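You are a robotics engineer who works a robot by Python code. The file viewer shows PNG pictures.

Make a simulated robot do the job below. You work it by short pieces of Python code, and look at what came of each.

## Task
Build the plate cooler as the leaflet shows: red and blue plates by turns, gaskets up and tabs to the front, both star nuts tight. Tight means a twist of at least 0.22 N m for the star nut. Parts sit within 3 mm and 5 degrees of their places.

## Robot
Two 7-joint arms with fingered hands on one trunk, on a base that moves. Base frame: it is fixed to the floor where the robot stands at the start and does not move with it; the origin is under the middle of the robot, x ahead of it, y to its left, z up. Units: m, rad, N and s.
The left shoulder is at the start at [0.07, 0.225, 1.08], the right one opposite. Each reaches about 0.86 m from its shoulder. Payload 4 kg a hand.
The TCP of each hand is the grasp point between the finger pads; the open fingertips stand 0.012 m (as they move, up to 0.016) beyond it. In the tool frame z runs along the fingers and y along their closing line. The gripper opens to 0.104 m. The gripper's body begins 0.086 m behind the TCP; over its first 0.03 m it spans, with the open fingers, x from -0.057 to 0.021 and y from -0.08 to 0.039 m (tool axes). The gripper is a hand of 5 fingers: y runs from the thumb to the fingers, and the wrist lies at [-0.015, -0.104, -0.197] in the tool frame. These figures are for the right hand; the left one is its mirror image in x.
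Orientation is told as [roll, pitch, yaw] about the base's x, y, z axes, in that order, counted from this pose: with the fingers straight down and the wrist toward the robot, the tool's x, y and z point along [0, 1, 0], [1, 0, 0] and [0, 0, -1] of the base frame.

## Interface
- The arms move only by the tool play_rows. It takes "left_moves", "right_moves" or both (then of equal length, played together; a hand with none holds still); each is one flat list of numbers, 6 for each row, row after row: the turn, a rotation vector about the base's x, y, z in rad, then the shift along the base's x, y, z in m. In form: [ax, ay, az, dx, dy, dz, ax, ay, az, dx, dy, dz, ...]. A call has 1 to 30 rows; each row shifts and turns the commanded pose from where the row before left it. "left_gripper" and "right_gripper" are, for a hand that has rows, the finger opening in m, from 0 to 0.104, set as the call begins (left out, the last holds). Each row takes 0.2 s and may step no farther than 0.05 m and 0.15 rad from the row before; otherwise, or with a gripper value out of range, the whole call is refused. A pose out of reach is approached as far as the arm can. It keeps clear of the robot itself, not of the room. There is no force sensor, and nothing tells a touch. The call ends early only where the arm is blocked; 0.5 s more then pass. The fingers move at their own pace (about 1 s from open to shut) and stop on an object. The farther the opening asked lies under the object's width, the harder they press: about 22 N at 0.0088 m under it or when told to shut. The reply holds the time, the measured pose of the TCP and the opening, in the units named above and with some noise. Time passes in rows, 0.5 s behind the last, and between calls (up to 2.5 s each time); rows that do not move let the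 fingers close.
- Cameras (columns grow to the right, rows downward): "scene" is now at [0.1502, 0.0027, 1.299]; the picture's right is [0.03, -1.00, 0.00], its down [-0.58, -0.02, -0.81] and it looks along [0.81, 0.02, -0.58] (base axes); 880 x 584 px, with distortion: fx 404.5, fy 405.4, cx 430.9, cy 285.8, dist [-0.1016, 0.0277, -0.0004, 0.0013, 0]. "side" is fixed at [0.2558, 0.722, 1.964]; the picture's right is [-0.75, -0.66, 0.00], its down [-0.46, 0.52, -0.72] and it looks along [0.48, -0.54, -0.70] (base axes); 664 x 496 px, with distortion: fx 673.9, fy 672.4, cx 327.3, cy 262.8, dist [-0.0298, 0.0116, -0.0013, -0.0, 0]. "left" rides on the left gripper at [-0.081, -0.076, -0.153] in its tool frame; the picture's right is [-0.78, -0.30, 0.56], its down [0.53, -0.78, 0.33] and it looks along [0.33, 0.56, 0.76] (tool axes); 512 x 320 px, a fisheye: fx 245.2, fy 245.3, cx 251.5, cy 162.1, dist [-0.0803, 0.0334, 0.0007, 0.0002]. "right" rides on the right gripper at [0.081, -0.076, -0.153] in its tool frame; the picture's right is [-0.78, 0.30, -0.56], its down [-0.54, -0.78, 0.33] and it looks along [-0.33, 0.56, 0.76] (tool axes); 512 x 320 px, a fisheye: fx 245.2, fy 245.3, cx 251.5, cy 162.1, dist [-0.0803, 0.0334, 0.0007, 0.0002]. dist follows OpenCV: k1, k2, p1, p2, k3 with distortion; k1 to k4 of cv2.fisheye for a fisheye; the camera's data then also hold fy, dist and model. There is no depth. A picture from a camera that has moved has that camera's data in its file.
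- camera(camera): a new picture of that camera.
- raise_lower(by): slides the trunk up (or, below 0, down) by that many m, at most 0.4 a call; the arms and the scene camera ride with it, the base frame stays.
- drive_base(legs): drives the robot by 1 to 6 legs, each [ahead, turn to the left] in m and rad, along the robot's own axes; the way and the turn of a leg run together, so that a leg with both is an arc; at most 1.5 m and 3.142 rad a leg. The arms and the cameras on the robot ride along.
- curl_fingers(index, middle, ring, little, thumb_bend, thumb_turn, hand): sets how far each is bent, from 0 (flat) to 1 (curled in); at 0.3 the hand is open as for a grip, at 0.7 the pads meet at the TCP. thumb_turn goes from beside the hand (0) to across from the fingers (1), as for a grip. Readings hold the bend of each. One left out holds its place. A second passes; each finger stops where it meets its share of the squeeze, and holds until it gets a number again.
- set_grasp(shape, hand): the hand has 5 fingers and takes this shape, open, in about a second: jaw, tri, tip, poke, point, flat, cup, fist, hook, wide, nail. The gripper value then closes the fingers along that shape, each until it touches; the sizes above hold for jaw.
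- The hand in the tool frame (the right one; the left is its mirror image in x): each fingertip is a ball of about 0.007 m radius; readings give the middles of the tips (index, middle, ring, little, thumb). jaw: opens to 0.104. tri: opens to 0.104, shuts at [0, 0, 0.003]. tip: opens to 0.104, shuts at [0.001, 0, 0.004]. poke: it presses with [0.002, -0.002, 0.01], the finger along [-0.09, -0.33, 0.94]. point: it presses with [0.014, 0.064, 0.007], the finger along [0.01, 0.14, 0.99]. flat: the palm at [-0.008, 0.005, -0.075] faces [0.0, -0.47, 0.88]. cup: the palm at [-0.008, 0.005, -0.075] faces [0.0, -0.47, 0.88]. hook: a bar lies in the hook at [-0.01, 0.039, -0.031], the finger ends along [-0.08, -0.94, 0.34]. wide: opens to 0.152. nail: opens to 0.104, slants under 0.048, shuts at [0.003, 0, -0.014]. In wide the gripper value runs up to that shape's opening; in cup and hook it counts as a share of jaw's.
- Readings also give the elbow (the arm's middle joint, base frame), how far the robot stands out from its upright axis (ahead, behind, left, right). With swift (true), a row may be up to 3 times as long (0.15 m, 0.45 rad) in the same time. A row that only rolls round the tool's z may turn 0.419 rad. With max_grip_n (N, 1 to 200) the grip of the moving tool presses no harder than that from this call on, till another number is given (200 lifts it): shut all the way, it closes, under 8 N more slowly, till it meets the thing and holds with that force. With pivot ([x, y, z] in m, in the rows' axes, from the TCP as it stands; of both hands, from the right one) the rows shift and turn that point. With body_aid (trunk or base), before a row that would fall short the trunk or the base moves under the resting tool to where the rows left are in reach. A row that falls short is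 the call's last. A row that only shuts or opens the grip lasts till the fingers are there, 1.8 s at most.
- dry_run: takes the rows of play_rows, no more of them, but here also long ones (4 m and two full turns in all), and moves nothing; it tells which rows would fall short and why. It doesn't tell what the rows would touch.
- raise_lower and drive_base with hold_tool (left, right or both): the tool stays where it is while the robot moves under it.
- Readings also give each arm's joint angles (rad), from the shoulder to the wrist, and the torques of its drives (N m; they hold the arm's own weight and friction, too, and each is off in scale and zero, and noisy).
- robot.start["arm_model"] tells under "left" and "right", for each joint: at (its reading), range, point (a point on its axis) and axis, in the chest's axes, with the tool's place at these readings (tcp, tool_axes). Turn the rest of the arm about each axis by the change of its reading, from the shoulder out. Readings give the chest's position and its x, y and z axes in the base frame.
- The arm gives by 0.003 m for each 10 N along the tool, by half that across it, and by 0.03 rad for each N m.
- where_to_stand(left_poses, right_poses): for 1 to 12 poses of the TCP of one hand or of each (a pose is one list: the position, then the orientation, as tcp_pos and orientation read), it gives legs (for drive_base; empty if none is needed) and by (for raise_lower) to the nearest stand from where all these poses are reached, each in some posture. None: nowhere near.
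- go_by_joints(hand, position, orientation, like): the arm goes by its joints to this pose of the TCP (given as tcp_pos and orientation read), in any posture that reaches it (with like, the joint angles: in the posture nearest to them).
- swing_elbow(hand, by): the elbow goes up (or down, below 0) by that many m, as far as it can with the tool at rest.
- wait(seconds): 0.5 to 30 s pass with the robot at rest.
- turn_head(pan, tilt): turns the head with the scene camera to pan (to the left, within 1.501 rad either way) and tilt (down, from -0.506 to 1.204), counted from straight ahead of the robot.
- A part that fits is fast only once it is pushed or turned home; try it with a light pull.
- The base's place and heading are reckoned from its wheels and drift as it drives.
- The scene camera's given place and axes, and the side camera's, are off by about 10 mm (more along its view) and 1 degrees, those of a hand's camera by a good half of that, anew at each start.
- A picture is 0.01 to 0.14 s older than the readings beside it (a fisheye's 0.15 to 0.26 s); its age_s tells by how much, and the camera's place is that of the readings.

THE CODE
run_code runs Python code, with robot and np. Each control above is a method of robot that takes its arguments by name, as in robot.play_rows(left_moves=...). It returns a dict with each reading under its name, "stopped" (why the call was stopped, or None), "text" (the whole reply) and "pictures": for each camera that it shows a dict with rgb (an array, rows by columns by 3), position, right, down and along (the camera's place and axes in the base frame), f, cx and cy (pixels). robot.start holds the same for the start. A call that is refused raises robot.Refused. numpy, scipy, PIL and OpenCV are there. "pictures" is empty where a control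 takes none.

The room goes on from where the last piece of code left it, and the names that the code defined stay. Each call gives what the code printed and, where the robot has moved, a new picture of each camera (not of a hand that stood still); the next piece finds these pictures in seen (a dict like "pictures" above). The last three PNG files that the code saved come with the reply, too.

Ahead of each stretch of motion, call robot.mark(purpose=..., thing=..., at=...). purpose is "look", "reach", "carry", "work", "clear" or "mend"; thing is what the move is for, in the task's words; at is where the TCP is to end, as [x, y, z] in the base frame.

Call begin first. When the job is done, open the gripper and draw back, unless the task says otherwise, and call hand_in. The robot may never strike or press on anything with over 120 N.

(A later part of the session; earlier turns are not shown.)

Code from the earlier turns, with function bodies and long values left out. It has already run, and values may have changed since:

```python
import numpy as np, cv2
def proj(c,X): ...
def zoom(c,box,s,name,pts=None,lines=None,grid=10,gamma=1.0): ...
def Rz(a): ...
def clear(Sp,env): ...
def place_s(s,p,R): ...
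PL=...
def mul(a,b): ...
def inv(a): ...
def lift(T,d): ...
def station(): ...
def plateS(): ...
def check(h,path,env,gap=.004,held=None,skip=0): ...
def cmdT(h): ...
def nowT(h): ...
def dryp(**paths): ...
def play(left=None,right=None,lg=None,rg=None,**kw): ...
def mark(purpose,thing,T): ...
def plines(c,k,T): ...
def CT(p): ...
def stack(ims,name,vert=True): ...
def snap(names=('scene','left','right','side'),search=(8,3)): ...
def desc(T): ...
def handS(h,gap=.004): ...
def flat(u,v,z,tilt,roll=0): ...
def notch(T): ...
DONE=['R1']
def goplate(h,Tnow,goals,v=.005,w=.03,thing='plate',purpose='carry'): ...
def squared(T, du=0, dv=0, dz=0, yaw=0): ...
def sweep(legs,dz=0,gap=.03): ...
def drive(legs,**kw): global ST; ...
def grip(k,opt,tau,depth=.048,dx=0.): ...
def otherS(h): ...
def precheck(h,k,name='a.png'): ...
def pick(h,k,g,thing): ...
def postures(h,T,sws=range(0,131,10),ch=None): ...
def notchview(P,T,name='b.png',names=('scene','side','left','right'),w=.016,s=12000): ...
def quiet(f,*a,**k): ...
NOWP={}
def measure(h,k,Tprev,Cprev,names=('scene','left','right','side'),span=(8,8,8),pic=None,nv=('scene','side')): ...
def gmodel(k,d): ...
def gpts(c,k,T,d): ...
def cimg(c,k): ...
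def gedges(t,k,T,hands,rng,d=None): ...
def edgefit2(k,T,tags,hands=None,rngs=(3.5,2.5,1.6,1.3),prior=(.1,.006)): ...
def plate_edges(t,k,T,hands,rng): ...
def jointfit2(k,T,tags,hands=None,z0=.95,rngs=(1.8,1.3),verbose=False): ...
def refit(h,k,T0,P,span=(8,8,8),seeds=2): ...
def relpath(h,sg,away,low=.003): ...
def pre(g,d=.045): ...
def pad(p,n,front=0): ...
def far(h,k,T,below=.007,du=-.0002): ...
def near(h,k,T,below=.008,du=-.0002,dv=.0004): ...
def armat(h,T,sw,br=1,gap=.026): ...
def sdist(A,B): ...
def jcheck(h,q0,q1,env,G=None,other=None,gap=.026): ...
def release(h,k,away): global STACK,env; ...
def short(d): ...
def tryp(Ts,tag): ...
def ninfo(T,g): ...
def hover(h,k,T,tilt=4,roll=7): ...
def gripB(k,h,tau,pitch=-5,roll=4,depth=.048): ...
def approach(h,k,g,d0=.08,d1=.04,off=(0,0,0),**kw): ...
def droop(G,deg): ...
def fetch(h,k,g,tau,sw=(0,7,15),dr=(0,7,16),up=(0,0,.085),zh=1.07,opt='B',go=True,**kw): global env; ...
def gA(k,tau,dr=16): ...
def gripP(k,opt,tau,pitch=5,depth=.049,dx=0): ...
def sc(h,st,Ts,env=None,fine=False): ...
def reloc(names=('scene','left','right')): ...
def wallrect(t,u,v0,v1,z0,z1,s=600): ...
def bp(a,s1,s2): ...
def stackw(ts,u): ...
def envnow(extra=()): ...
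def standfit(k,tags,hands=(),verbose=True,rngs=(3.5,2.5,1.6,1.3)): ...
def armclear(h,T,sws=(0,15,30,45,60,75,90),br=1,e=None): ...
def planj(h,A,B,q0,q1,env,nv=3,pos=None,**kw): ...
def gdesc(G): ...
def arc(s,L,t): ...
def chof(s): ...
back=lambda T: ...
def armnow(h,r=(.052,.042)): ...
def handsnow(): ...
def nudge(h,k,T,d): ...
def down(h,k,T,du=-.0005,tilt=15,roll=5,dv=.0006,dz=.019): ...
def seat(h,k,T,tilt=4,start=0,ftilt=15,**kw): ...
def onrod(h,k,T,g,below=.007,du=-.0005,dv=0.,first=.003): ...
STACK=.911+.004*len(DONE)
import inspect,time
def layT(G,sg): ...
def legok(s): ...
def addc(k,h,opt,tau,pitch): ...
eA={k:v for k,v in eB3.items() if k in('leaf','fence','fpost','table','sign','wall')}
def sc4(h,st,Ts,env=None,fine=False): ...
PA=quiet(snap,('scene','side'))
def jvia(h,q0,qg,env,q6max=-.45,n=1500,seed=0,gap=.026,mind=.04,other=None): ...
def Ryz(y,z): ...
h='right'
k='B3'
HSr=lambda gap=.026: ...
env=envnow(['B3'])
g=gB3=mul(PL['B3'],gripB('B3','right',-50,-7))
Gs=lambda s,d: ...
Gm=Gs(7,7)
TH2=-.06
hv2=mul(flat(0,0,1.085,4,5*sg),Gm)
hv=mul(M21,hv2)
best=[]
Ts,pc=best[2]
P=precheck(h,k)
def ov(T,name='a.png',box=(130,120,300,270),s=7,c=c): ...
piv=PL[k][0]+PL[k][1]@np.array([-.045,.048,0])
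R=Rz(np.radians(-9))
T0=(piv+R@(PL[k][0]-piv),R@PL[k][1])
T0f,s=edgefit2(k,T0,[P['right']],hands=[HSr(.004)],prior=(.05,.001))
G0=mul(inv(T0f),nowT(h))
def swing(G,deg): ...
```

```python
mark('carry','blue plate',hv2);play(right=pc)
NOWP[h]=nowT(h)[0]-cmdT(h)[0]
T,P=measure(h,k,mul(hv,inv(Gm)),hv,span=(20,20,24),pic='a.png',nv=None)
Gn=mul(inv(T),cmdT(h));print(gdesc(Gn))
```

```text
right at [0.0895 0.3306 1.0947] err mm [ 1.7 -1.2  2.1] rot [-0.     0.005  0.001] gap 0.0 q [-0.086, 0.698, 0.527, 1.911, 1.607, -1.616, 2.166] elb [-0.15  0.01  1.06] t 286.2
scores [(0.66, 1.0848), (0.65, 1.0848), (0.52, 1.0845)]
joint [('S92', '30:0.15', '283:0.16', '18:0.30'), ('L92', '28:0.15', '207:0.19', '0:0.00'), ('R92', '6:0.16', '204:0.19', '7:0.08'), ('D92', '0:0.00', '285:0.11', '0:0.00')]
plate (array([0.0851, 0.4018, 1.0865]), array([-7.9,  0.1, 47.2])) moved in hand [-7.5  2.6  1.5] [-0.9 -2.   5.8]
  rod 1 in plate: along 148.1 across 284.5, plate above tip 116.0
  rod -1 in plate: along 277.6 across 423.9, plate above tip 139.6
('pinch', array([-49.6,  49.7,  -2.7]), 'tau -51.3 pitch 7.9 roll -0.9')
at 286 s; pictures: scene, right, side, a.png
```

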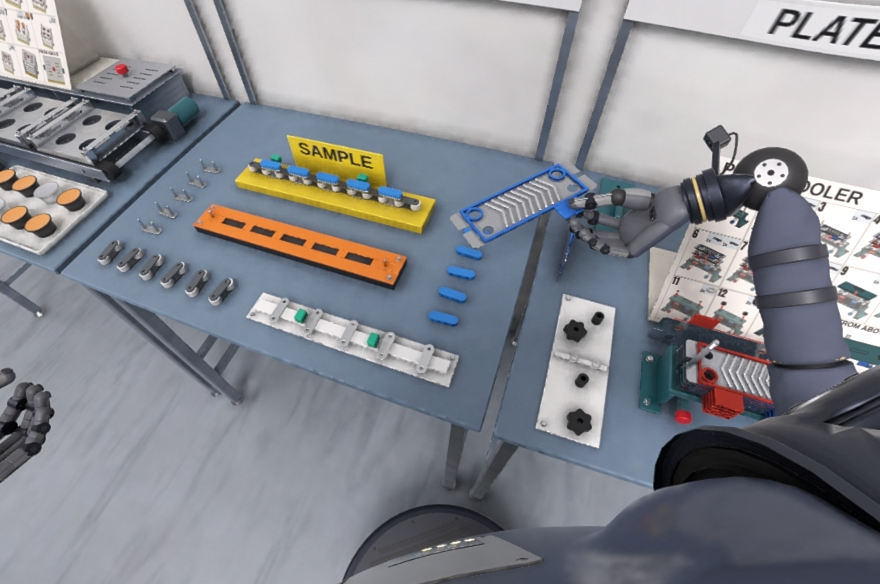

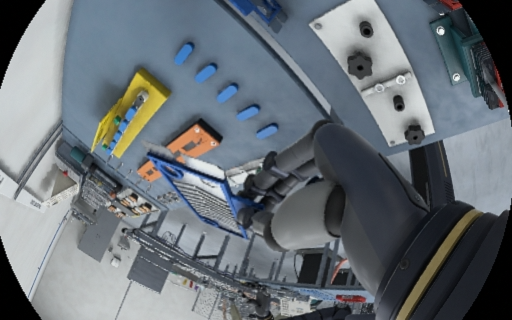

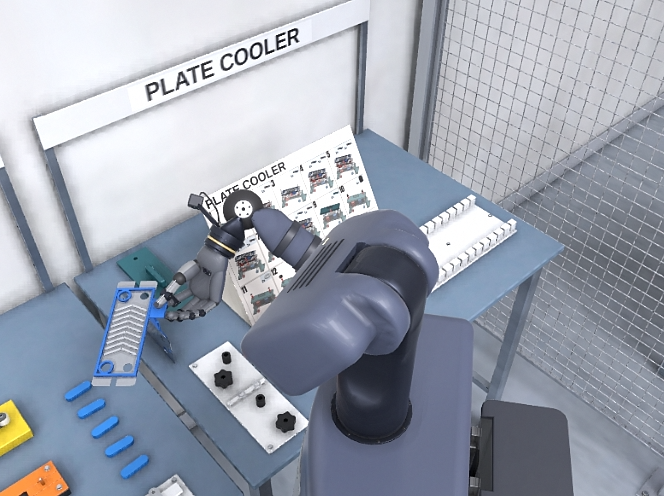

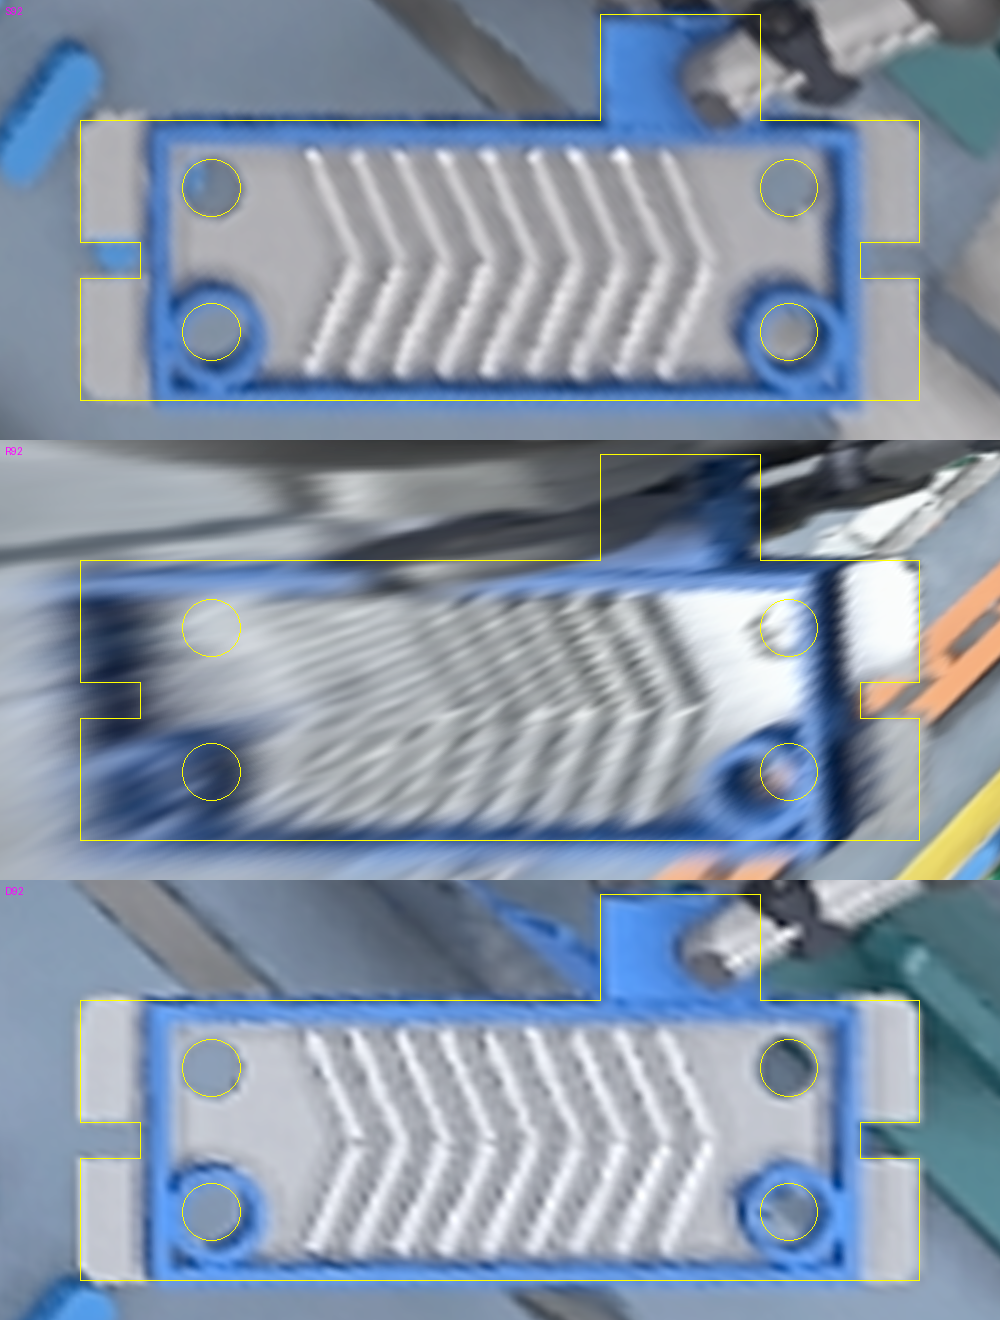

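```python
L=[[0.,float(TH2-station()[2])]];print(L,sweep(L))
w=9
for t in np.linspace(0,L[0][1],15):
    s=station();M=mul(chof((s[0],s[1],s[2]+t,s[3])),inv(chof(s)));w=min(w,clear(place_s(plateS(),*mul(M,T)),env)[0])
print(w);assert w>.03 and sweep(L)[0][0]>.02
mark('carry','blue plate',hv2);r=drive(L);print(r['stopped']);P=reloc(('scene',))
NOWP[h]=nowT(h)[0]-cmdT(h)[0]
T,P=measure(h,k,mul(cmdT(h),inv(Gn)),cmdT(h),span=(8,8,8),pic='a.png',nv=None)
```

```text
[[0.0, -0.7292890701876906]] ((np.float64(0.04096934601179926), 'rodL'), array([-0.477,  0.32 , -0.06 ,  1.305]))
0.06697081614340589
None
base shift 44 [0.0011 0.0018 0.0019 0.0004 0.0007 0.0012]
S93 44 marks; shift [ 0.0011  0.0018  0.     -0.      0.      0.0011]
station [-0.477   0.3208 -0.0674  1.3046] [ 0.0059 -0.0028  0.0007] [array([ 0.0005,  0.0004,  0.    ,  0.    , -0.    ,  0.0002])]
scores [(0.43, 1.0811), (0.43, 1.0811), (0.32, 1.0887)]
joint [('S94', '88:0.05', '282:0.14', '31:0.23'), ('L94', '60:0.12', '206:0.17', '18:0.08'), ('R94', '56:0.05', '199:0.19', '32:0.21'), ('D94', '0:0.00', '282:0.00', '7:0.11')]
plate (array([-0.0066,  0.0027,  1.0815]), array([-6.3,  7.8,  6.6])) moved in hand [-2.1 -0.8 -5.7] [0.7 4.7 1.6]
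  rod 1 in plate: along 90.9 across -18.0, plate above tip 65.3
  rod -1 in plate: along 97.8 across 5.4, plate above tip 87.6
at 289 s; pictures: scene, right, left, side, a.png
```

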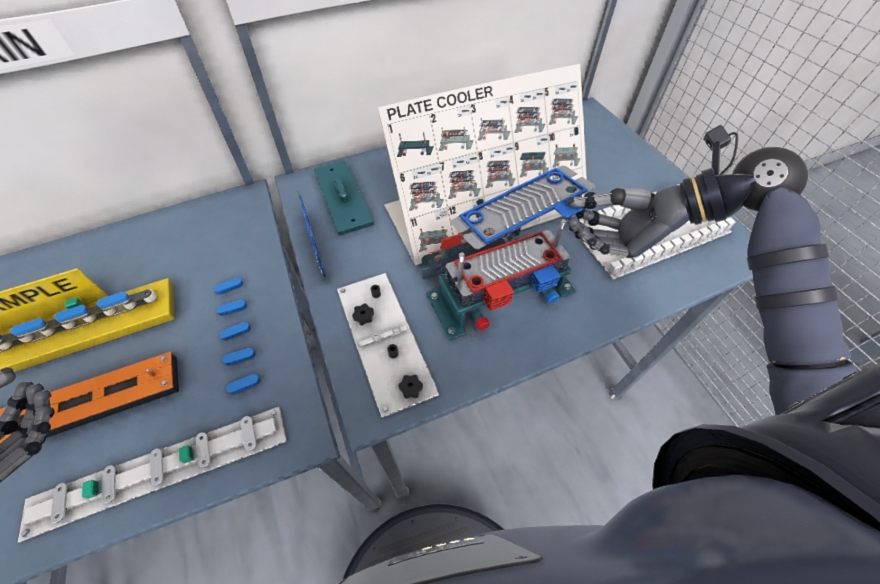

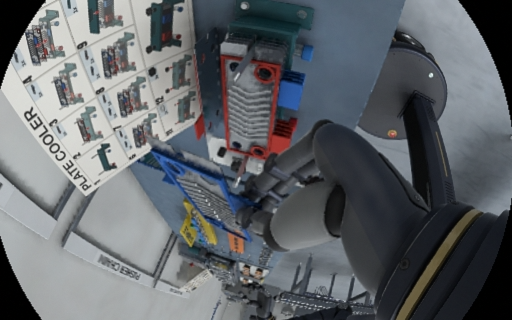

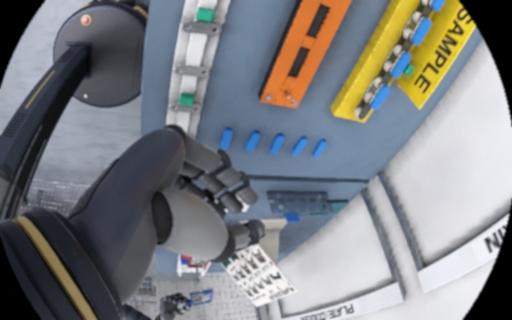

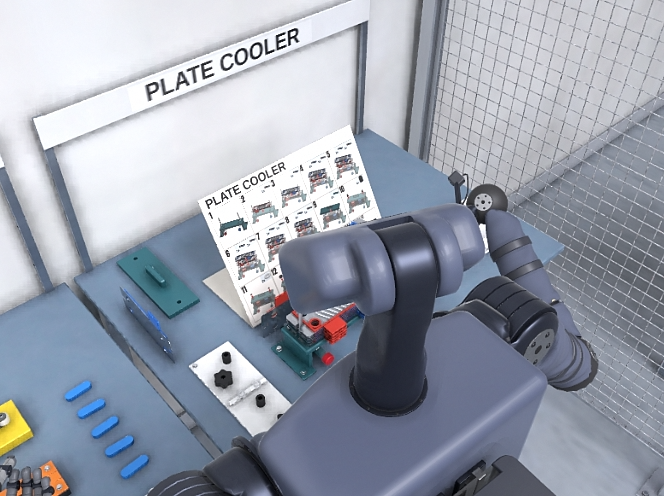

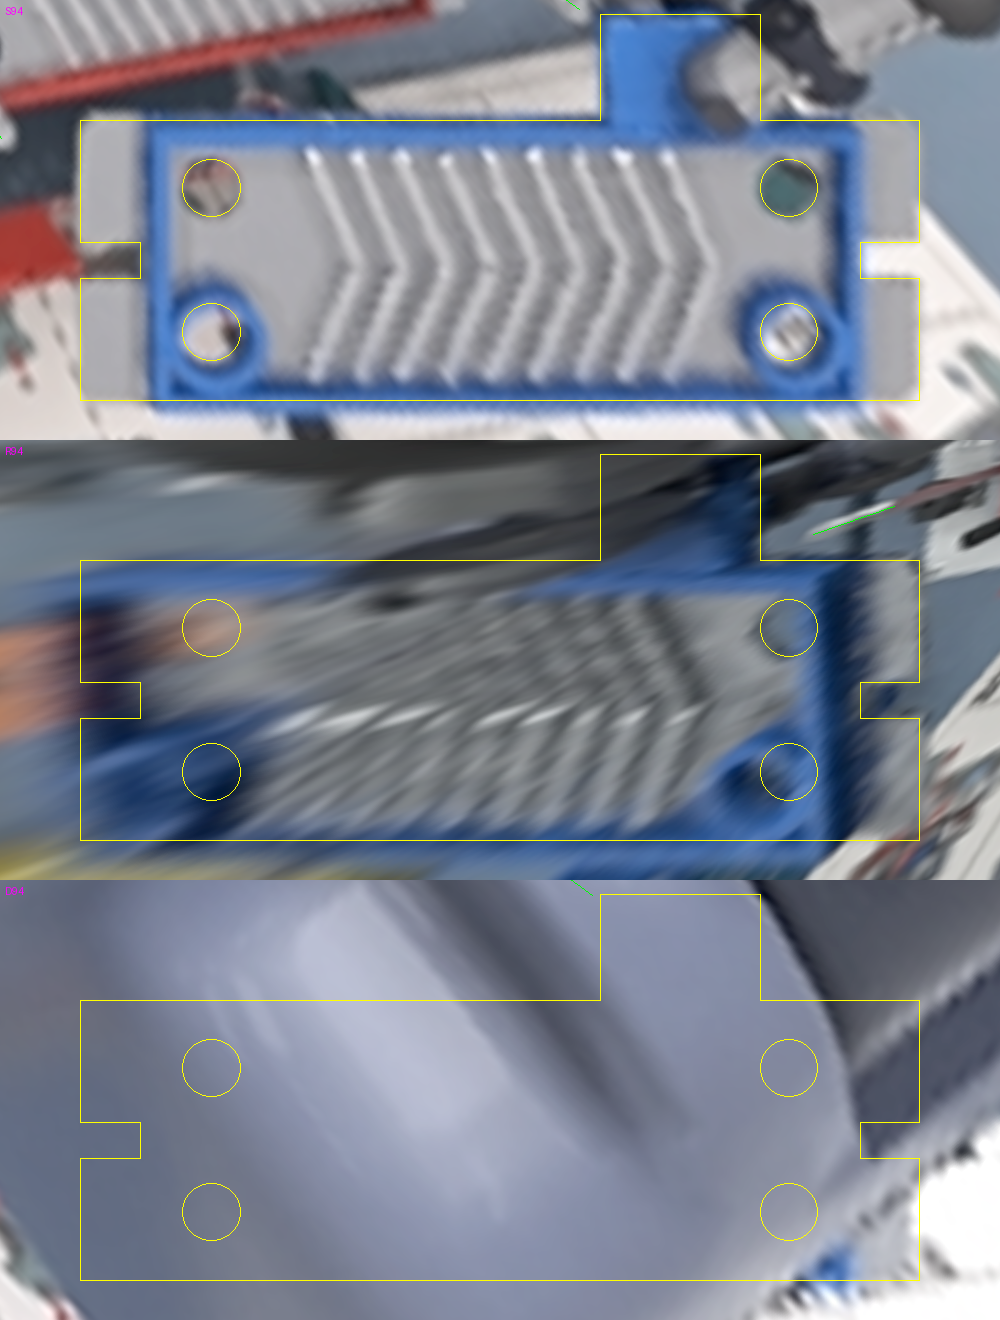

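```python
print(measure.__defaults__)
measure.__defaults__=(('scene','left','right'),(8,8,8),None,('scene','right'))
T,P=measure(h,k,mul(cmdT(h),inv(Gn)),cmdT(h),span=(5,5,5),pic='a.png',nv=None)
```

```text
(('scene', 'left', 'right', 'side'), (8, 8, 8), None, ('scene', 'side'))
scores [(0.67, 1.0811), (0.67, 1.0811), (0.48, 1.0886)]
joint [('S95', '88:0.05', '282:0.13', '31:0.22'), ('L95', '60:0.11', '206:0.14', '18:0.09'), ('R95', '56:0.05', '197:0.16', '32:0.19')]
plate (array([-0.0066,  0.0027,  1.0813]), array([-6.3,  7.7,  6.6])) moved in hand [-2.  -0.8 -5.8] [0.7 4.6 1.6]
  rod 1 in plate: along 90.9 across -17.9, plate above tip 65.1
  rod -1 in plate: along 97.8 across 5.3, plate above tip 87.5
at 289 s; pictures: a.png
```

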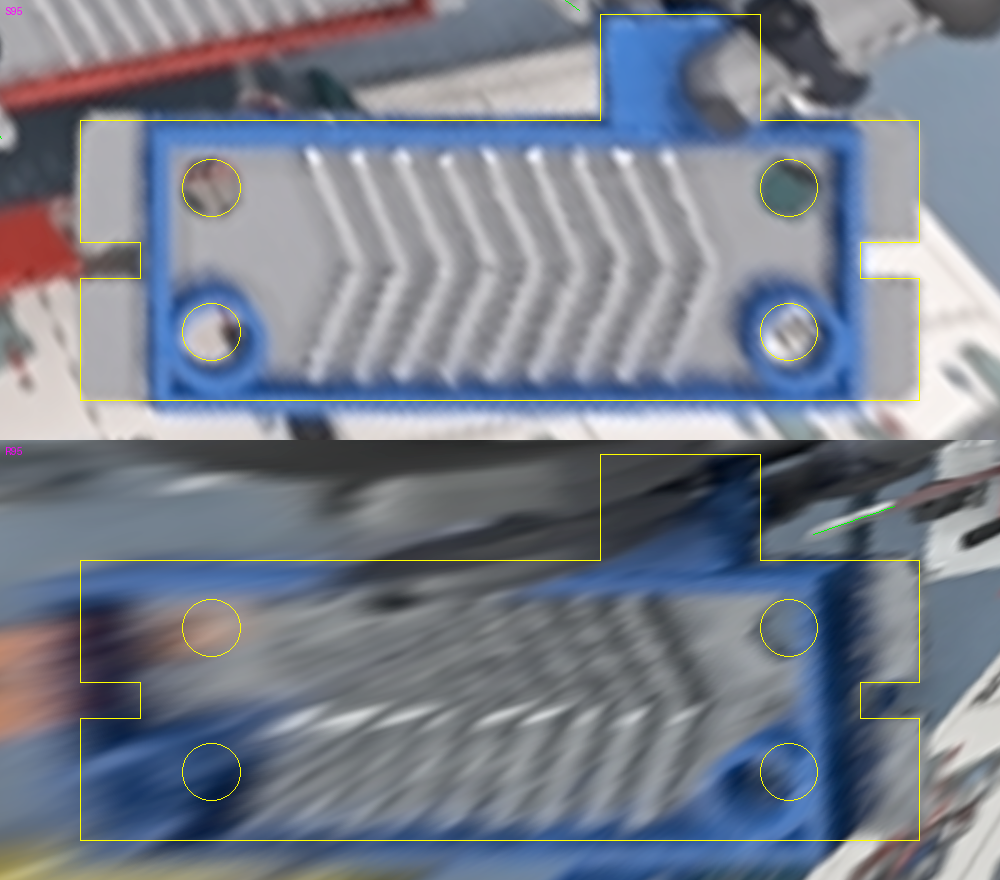

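```python
T,P=hover(h,k,T,4);notchview(P,T,names=('scene','right'))
```

```text
7 rows (np.float64(0.0429), 'tabB', 7) every row is in reach
right at [-0.0508 -0.0474  1.0283] err mm [-0.7  0.  -1.4] rot [-0.001  0.002 -0.004] gap 0.0 q [-0.215, 0.534, 0.532, 1.932, 1.452, -1.443, 2.037] elb [-0.48 -0.08  1.03] t 290.5
scores [(0.7, 1.0203), (0.69, 1.0203), (0.69, 1.0203)]
joint [('S96', '102:0.05', '309:0.10', '0:0.00'), ('L96', '66:0.10', '164:0.39', '3:0.38'), ('R96', '58:0.04', '193:0.15', '20:0.15')]
plate (array([ 0.001 , -0.0009,  1.0198]), array([-9.1,  1.9, -1.1])) moved in hand [ 2.1 -0.5  1.1] [-2.1 -2.1 -0.6]
  rod 1 in plate: along 96.5 across 2.6, plate above tip 0.1
  rod -1 in plate: along 94.6 across -0.4, plate above tip 30.2
at 291 s; pictures: scene, right, side, b.png
```

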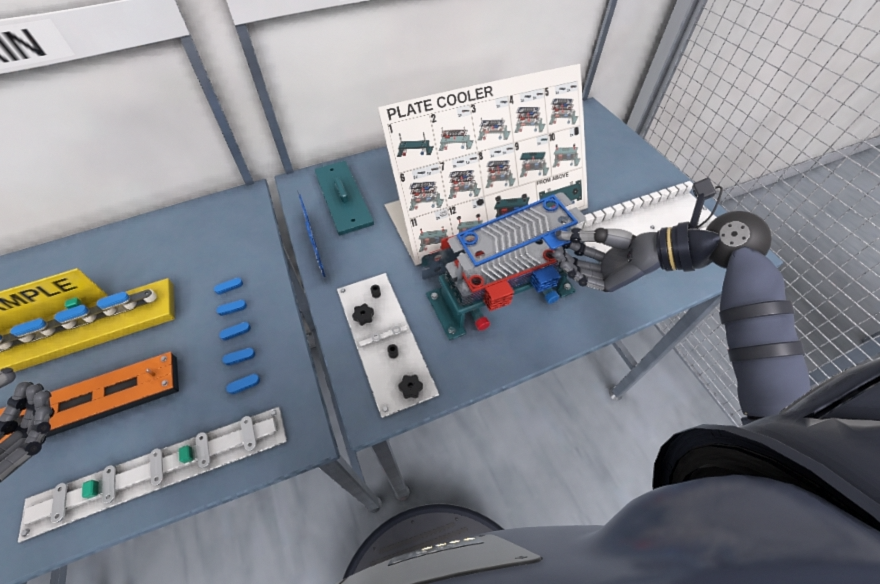

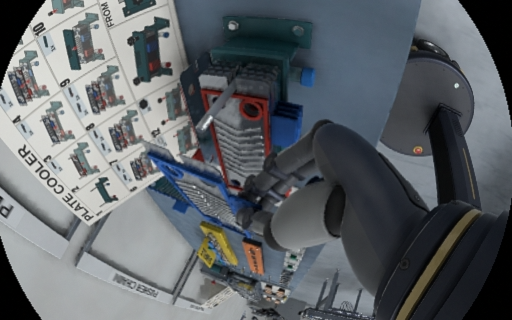

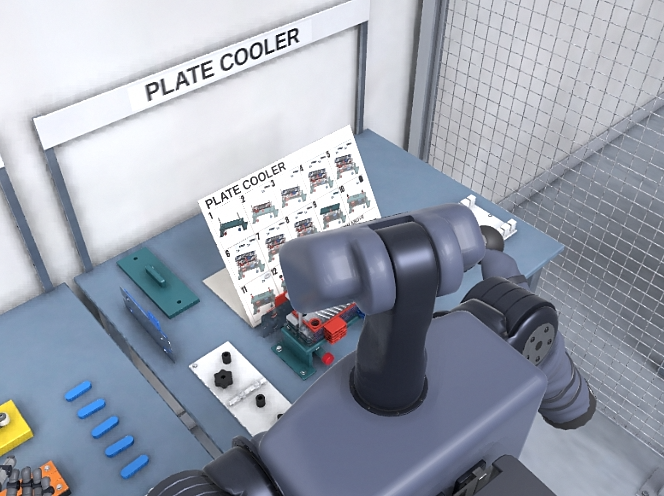

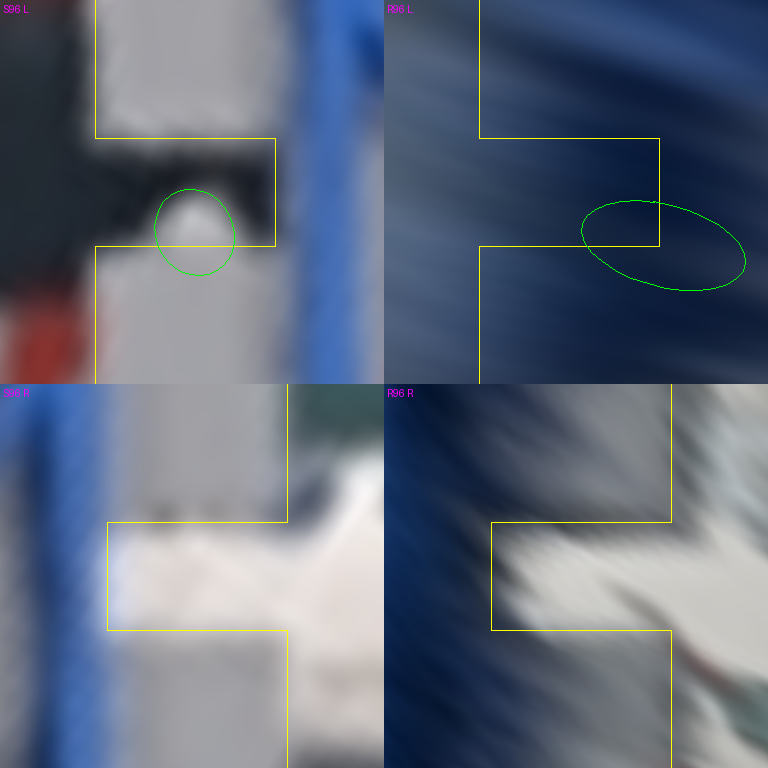

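```python
a=goplate(h,T,[squared(T,-.0005,-.0005,.002),squared(T,-.0005,-.0005,-.0075)],v=[.004,.005],thing='blue plate')
T,P=measure(h,k,T,a,span=(6,6,6))
```

```text
4 rows (np.float64(0.036), 'tabB', 4) every row is in reach
right at [-0.0513 -0.0462  1.0238] err mm [-0.3  1.6  1.6] rot [-0.001 -0.001  0.   ] gap 0.0 q [-0.211, 0.538, 0.525, 1.906, 1.463, -1.449, 2.002] elb [-0.47 -0.08  1.03] t 291.7
scores [(0.72, 1.0148), (0.72, 1.0149), (0.72, 1.0148)]
joint [('S97', '102:0.04', '309:0.11', '1:0.26'), ('L97', '66:0.13', '178:0.44', '1:1.19'), ('R97', '56:0.04', '190:0.15', '15:0.10')]
plate (array([-0.0013,  0.0004,  1.0145]), array([-8.8,  1.8, -0.1])) moved in hand [-1.1 -0.8 -0.8] [ 0.3 -0.1  0.1]
  rod 1 in plate: along 95.2 across -1.4, plate above tip -4.6
  rod -1 in plate: along 95.9 across -1.2, plate above tip 24.7
at 292 s; pictures: scene, right, side, b.png
```

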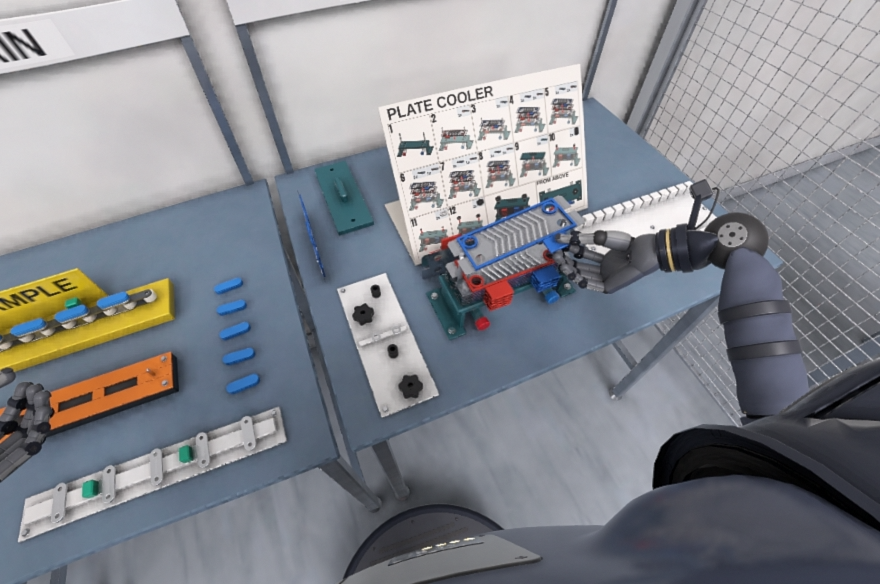

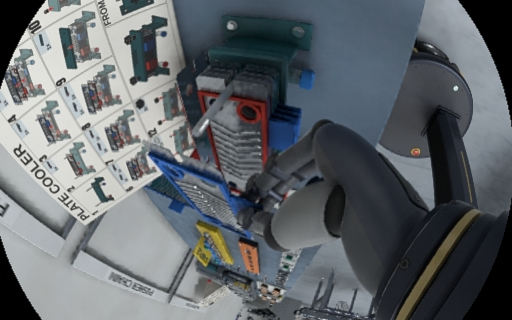

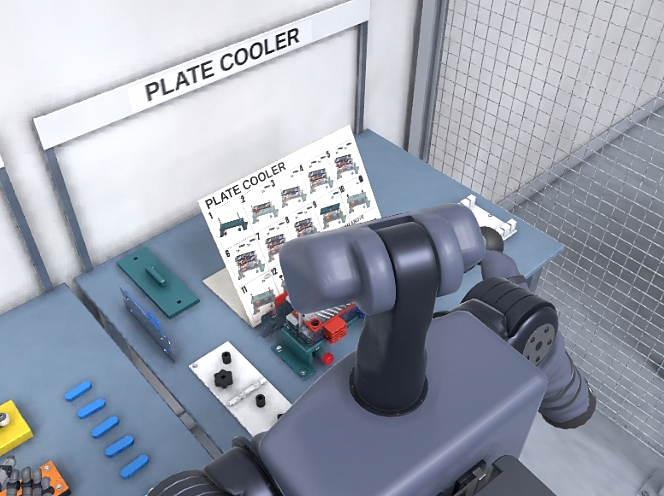

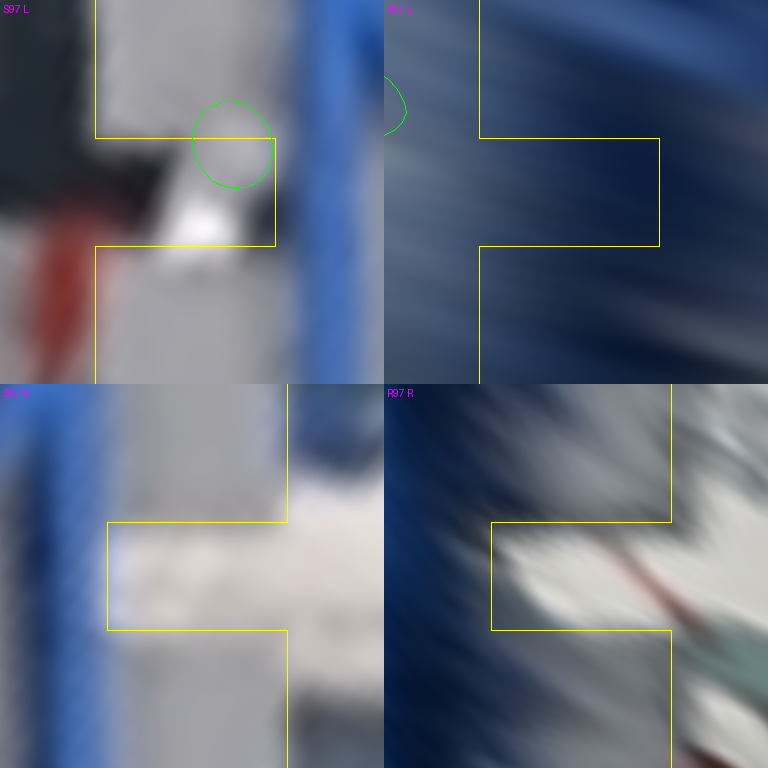

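```python
T,P=seat(h,k,T,start=2)
```

```text
7 rows (np.float64(0.0083), 'tabB', 7) every row is in reach
right at [-0.0504 -0.0501  0.9889] err mm [ 0.  -1.7 -0.6] rot [-0.001 -0.001  0.001] gap 0.0 q [-0.22, 0.506, 0.496, 1.831, 1.443, -1.412, 1.906] elb [-0.48 -0.07  1.03] t 293.3
scores [(0.67, 0.9832), (0.67, 0.9832), (0.66, 0.9832)]
joint [('S98', '100:0.05', '309:0.11', '8:0.78'), ('L98', '66:0.13', '169:0.44', '5:0.50'), ('R98', '52:0.07', '185:0.15', '28:0.17')]
plate (array([-0.0006, -0.0017,  0.9817]), array([-10.4,  -1.5,  -0.2])) moved in hand [-0.3  1.9  2.1] [-1.6 -3.2  0.2]
  rod 1 in plate: along 97.7 across -0.0, plate above tip -40.4
  rod -1 in plate: along 94.3 across -1.1, plate above tip -5.8
8 rows (np.float64(0.0053), 'tabB', 8) every row is in reach
right at [-0.0489 -0.0481  0.9834] err mm [-0.6 -1.1 -0. ] rot [-0.003 -0.004 -0.003] gap 0.0 q [-0.152, 0.597, 0.417, 1.798, 1.447, -1.538, 2.218] elb [-0.46 -0.1   1.04] t 295.2
scores [(0.67, 0.9667), (0.67, 0.9667), (0.66, 0.9667)]
joint [('S99', '100:0.05', '280:0.10', '18:0.23'), ('L99', '66:0.11', '68:0.41', '10:0.52'), ('R99', '44:0.03', '177:0.17', '24:0.21')]
plate (array([-0.0009,  0.0003,  0.966 ]), array([-5.5, 14.6, -0.5])) moved in hand [ 0.4  0.4 -0.6] [-0.5 -0.3  0.2]
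  rod 1 in plate: along 94.5 across -1.2, plate above tip -48.0
  rod -1 in plate: along 95.2 across -0.7, plate above tip -29.5
at 295 s; pictures: scene, right, side, b.png
```

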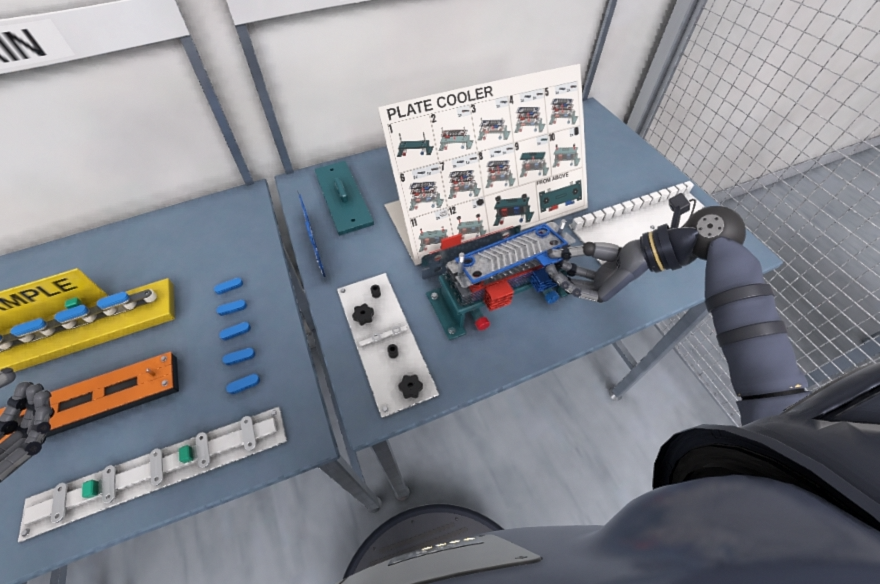

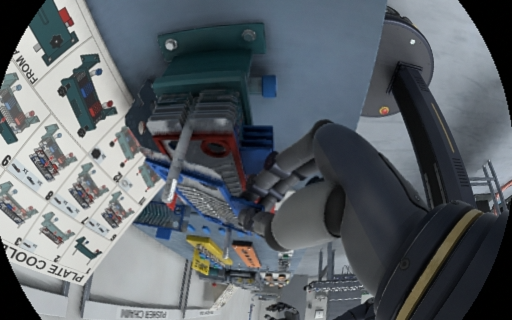

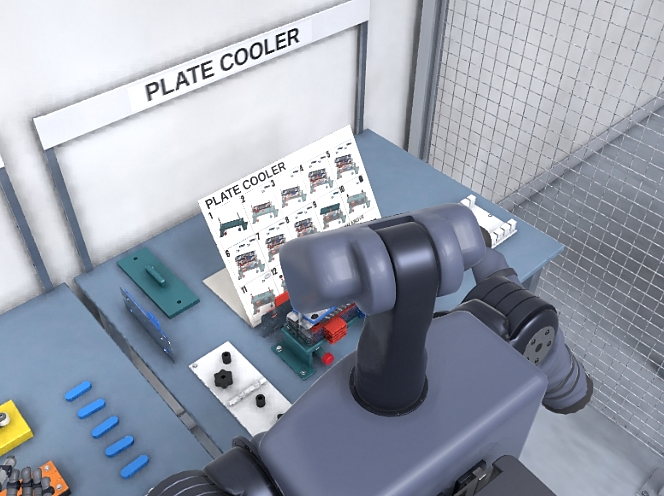

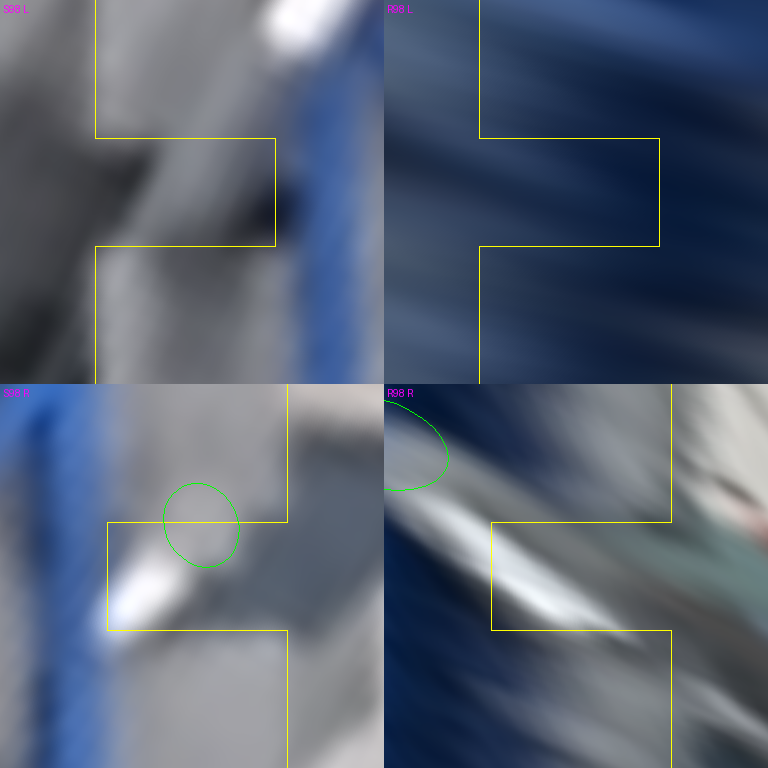

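```python
def release(h,k,away):
    global STACK,env
    sg=1 if k[0]=='R' else -1;p=relpath(h,sg,away);c=check(h,p,env,.012)[0];d=dryp(**{h:p});print(c,d);assert c[0]>-.001 and d.startswith('every')
    mark('clear',('red' if sg>0 else 'blue')+' plate',p[-1]);play(**{h:p,h[0]+'g':.012})
    P=quiet(snap,('scene',h));T,s=edgefit2(k,flat(0,0,STACK,0),list(P.values()));print('lies',desc(T),round(s,2));notch(T)
    DONE.append(k);STACK=.911+.004*len(DONE);env=envnow()
    c=CT(P['scene']);u=proj(c,[0,0,.95])[0].astype(int);zoom(c,(u[0]-85,u[1]-55,u[0]+85,u[1]+65),7,'b.png',grid=0,gamma=.8);return T
T=release(h,k,[-.02,.01,.06])
```

```text
(np.float64(0.0), 'tabB', 2) every row is in reach
right at [-0.0969 -0.0374  1.0406] err mm [-0.5 -0.5  0.2] rot [-0.004 -0.007 -0.005] gap 0.0121 q [-0.286, 0.604, 0.593, 2.035, 1.538, -1.62, 2.358] elb [-0.49 -0.1   1.05] t 297.6
lies (array([-0.0015,  0.0001,  0.9471]), array([ 0.2, -1. ,  0.4])) 0.75
  rod 1 in plate: along 94.3 across -2.2, plate above tip -57.1
  rod -1 in plate: along 94.5 across -0.9, plate above tip -57.6
at 298 s; pictures: scene, right, side, b.png
```

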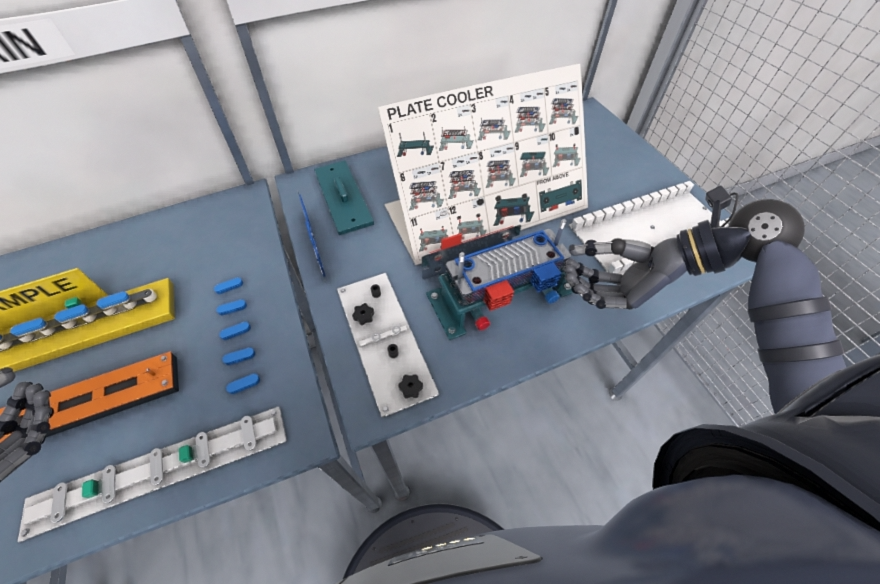

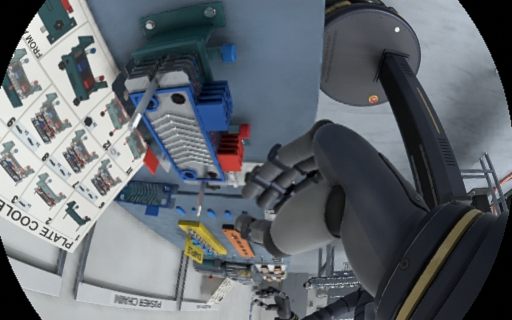

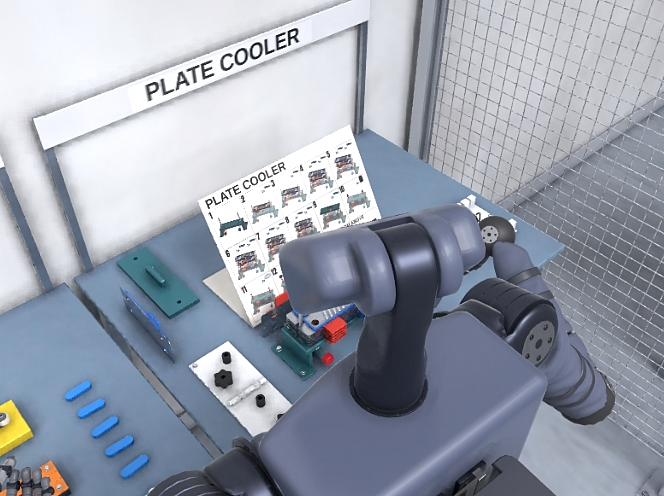

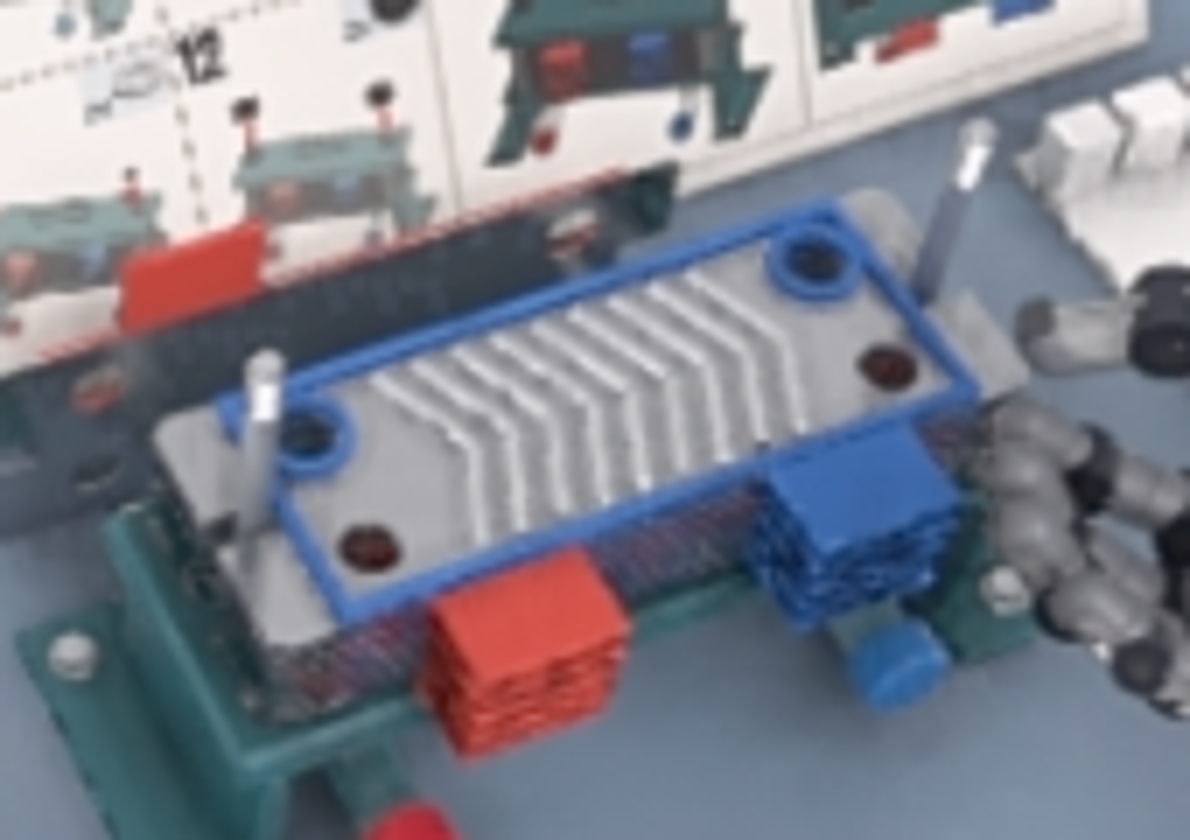

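```python
k='R2';PB=quiet(snap,('scene','right'));Tn=standfit(k,[PB['scene'],PB['right'],PA['scene']],hands=[HSr(.012)])
ims=[]
for t in PB.values():
    c=CT(t);u=proj(c,[.088,.04,.91])[0].astype(int);w=60
    ims.append(zoom(c,(u[0]-w,u[1]-w,u[0]+w,u[1]+w),6,None,lines=[plines(c,k,(Tn[0],Tn[1]))],gamma=.7))
stack(ims,'a.png',False)
st=station();eR2=envnow([k])
for tau in(-15,0,15,30,42):
    g=mul(Tn,gripP(k,'A',tau,0));Gl=droop(grip(k,'A',np.radians(tau),.047),14)
    ls=[mul(flat(0,0,z,t,6),Gl) for z,t in((1.07,10),(1.0,10),(.972,16))]
    print(tau,'grasp',sc4(h,st,[g,lift(g,[0,0,.1])],eA).round(2),'lay',sc4(h,st,ls,eA).round(2),[np.round(clear(place_s(handS(h,.004),*T),eR2)[0],3) for T in [g]+ls],clear(place_s(handS(h,.004)[-7:],*ls[2]),eR2))
    if tau in(0,15): postures(h,ls[2],range(0,91,15))
```

```text
R2 [0.0866 0.0242 0.882 ] 0.4 tab [0.0878 0.0692 0.9435] [('S101', 124, np.float64(0.2)), ('R101', 125, np.float64(0.31)), ('S89', 126, np.float64(0.2))]
-15 grasp [0.59 0.6 ] lay [0.47 0.21] [np.float64(0.023), np.float64(0.088), np.float64(0.035), np.float64(0.015)] (np.float64(0.05373308529796542), 'table')
0 grasp [0.36 0.6 ] lay [0.5  0.47] [np.float64(0.023), np.float64(0.086), np.float64(0.034), np.float64(0.015)] (np.float64(0.06090455208273826), 'table')
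0 [-0.42 -0.03  0.22  1.77 -0.36  0.84  0.42] | [ 2.78 -0.84 -2.72] [0.37 0.08] [-0.54  0.1   1.  ]
15 [-0.45  0.17  0.05  1.77 -0.01  0.8   0.14] | [ 3.13 -0.8  -3.  ] [ 0.57 -0.27] [-0.55  0.04  1.  ]
30 [-0.44  0.36 -0.12  1.77  0.35  0.83 -0.15] | [-2.79 -0.83  3.  ] [0.71 0.01] [-0.54 -0.01  1.02]
45 [-0.39  0.55 -0.32  1.77  0.66  0.93 -0.38] | [-2.49 -0.93  2.76] [0.74 0.24] [-0.52 -0.07  1.03]
60 [-0.29  0.73 -0.56  1.77  0.91  1.08 -0.56] | [-2.23 -1.08  2.59] [0.74 0.42] [-0.49 -0.12  1.06]
75 [-0.1   0.88 -0.86  1.77  1.12  1.26 -0.68] | [-2.03 -1.26  2.47] [0.74 0.54] [-0.45 -0.15  1.08]
90 [ 0.19  0.98 -1.27  1.77  1.29  1.45 -0.75] | [-1.85 -1.45  2.39] [0.56 0.56] [-0.4  -0.17  1.11]
15 grasp [0.2  0.56] lay [0.49 0.49] [np.float64(0.023), np.float64(0.083), np.float64(0.033), np.float64(0.014)] (np.float64(0.04609673772900505), 'table')
0 [-0.45 -0.01  0.04  1.78  0.09  0.8  -0.19] | [-3.05 -0.8   2.95] [ 0.39 -0.19] [-0.55  0.1   1.  ]
15 [-0.44  0.19 -0.13  1.78  0.43  0.86 -0.46] | [-2.71 -0.86  2.68] [0.59 0.15] [-0.55  0.04  1.  ]
30 [-0.39  0.38 -0.32  1.78  0.73  0.97 -0.68] | [-2.41 -0.97  2.46] [0.73 0.45] [-0.53 -0.02  1.01]
45 [-0.3   0.56 -0.53  1.78  0.97  1.13 -0.84] | [-2.18 -1.13  2.3 ] [0.73 0.69] [-0.5  -0.07  1.03]
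60 [-0.15  0.72 -0.8   1.78  1.16  1.31 -0.95] | [-1.98 -1.31  2.19] [0.7 0.7] [-0.46 -0.11  1.05]
75 [ 0.08  0.83 -1.13  1.78  1.33  1.51 -1.02] | [-1.81 -1.51  2.12] [0.5 0.5] [-0.41 -0.14  1.07]
90 [ 0.37  0.88 -1.52  1.78  1.49  1.71 -1.05] | [-1.66 -1.71  2.09] [0.29 0.29] [-0.36 -0.15  1.09]
30 grasp [0.05 0.39] lay [0.35 0.35] [np.float64(0.02), np.float64(0.08), np.float64(0.025), np.float64(0.013)] (np.float64(0.016053032694930972), 'tray')
42 grasp [0.01 0.3 ] lay [0.2 0.2] [np.float64(0.016), np.float64(0.078), np.float64(0.023), np.float64(0.008)] (np.float64(0.007635351824150673), 'tray')
at 298 s; pictures: a.png
```

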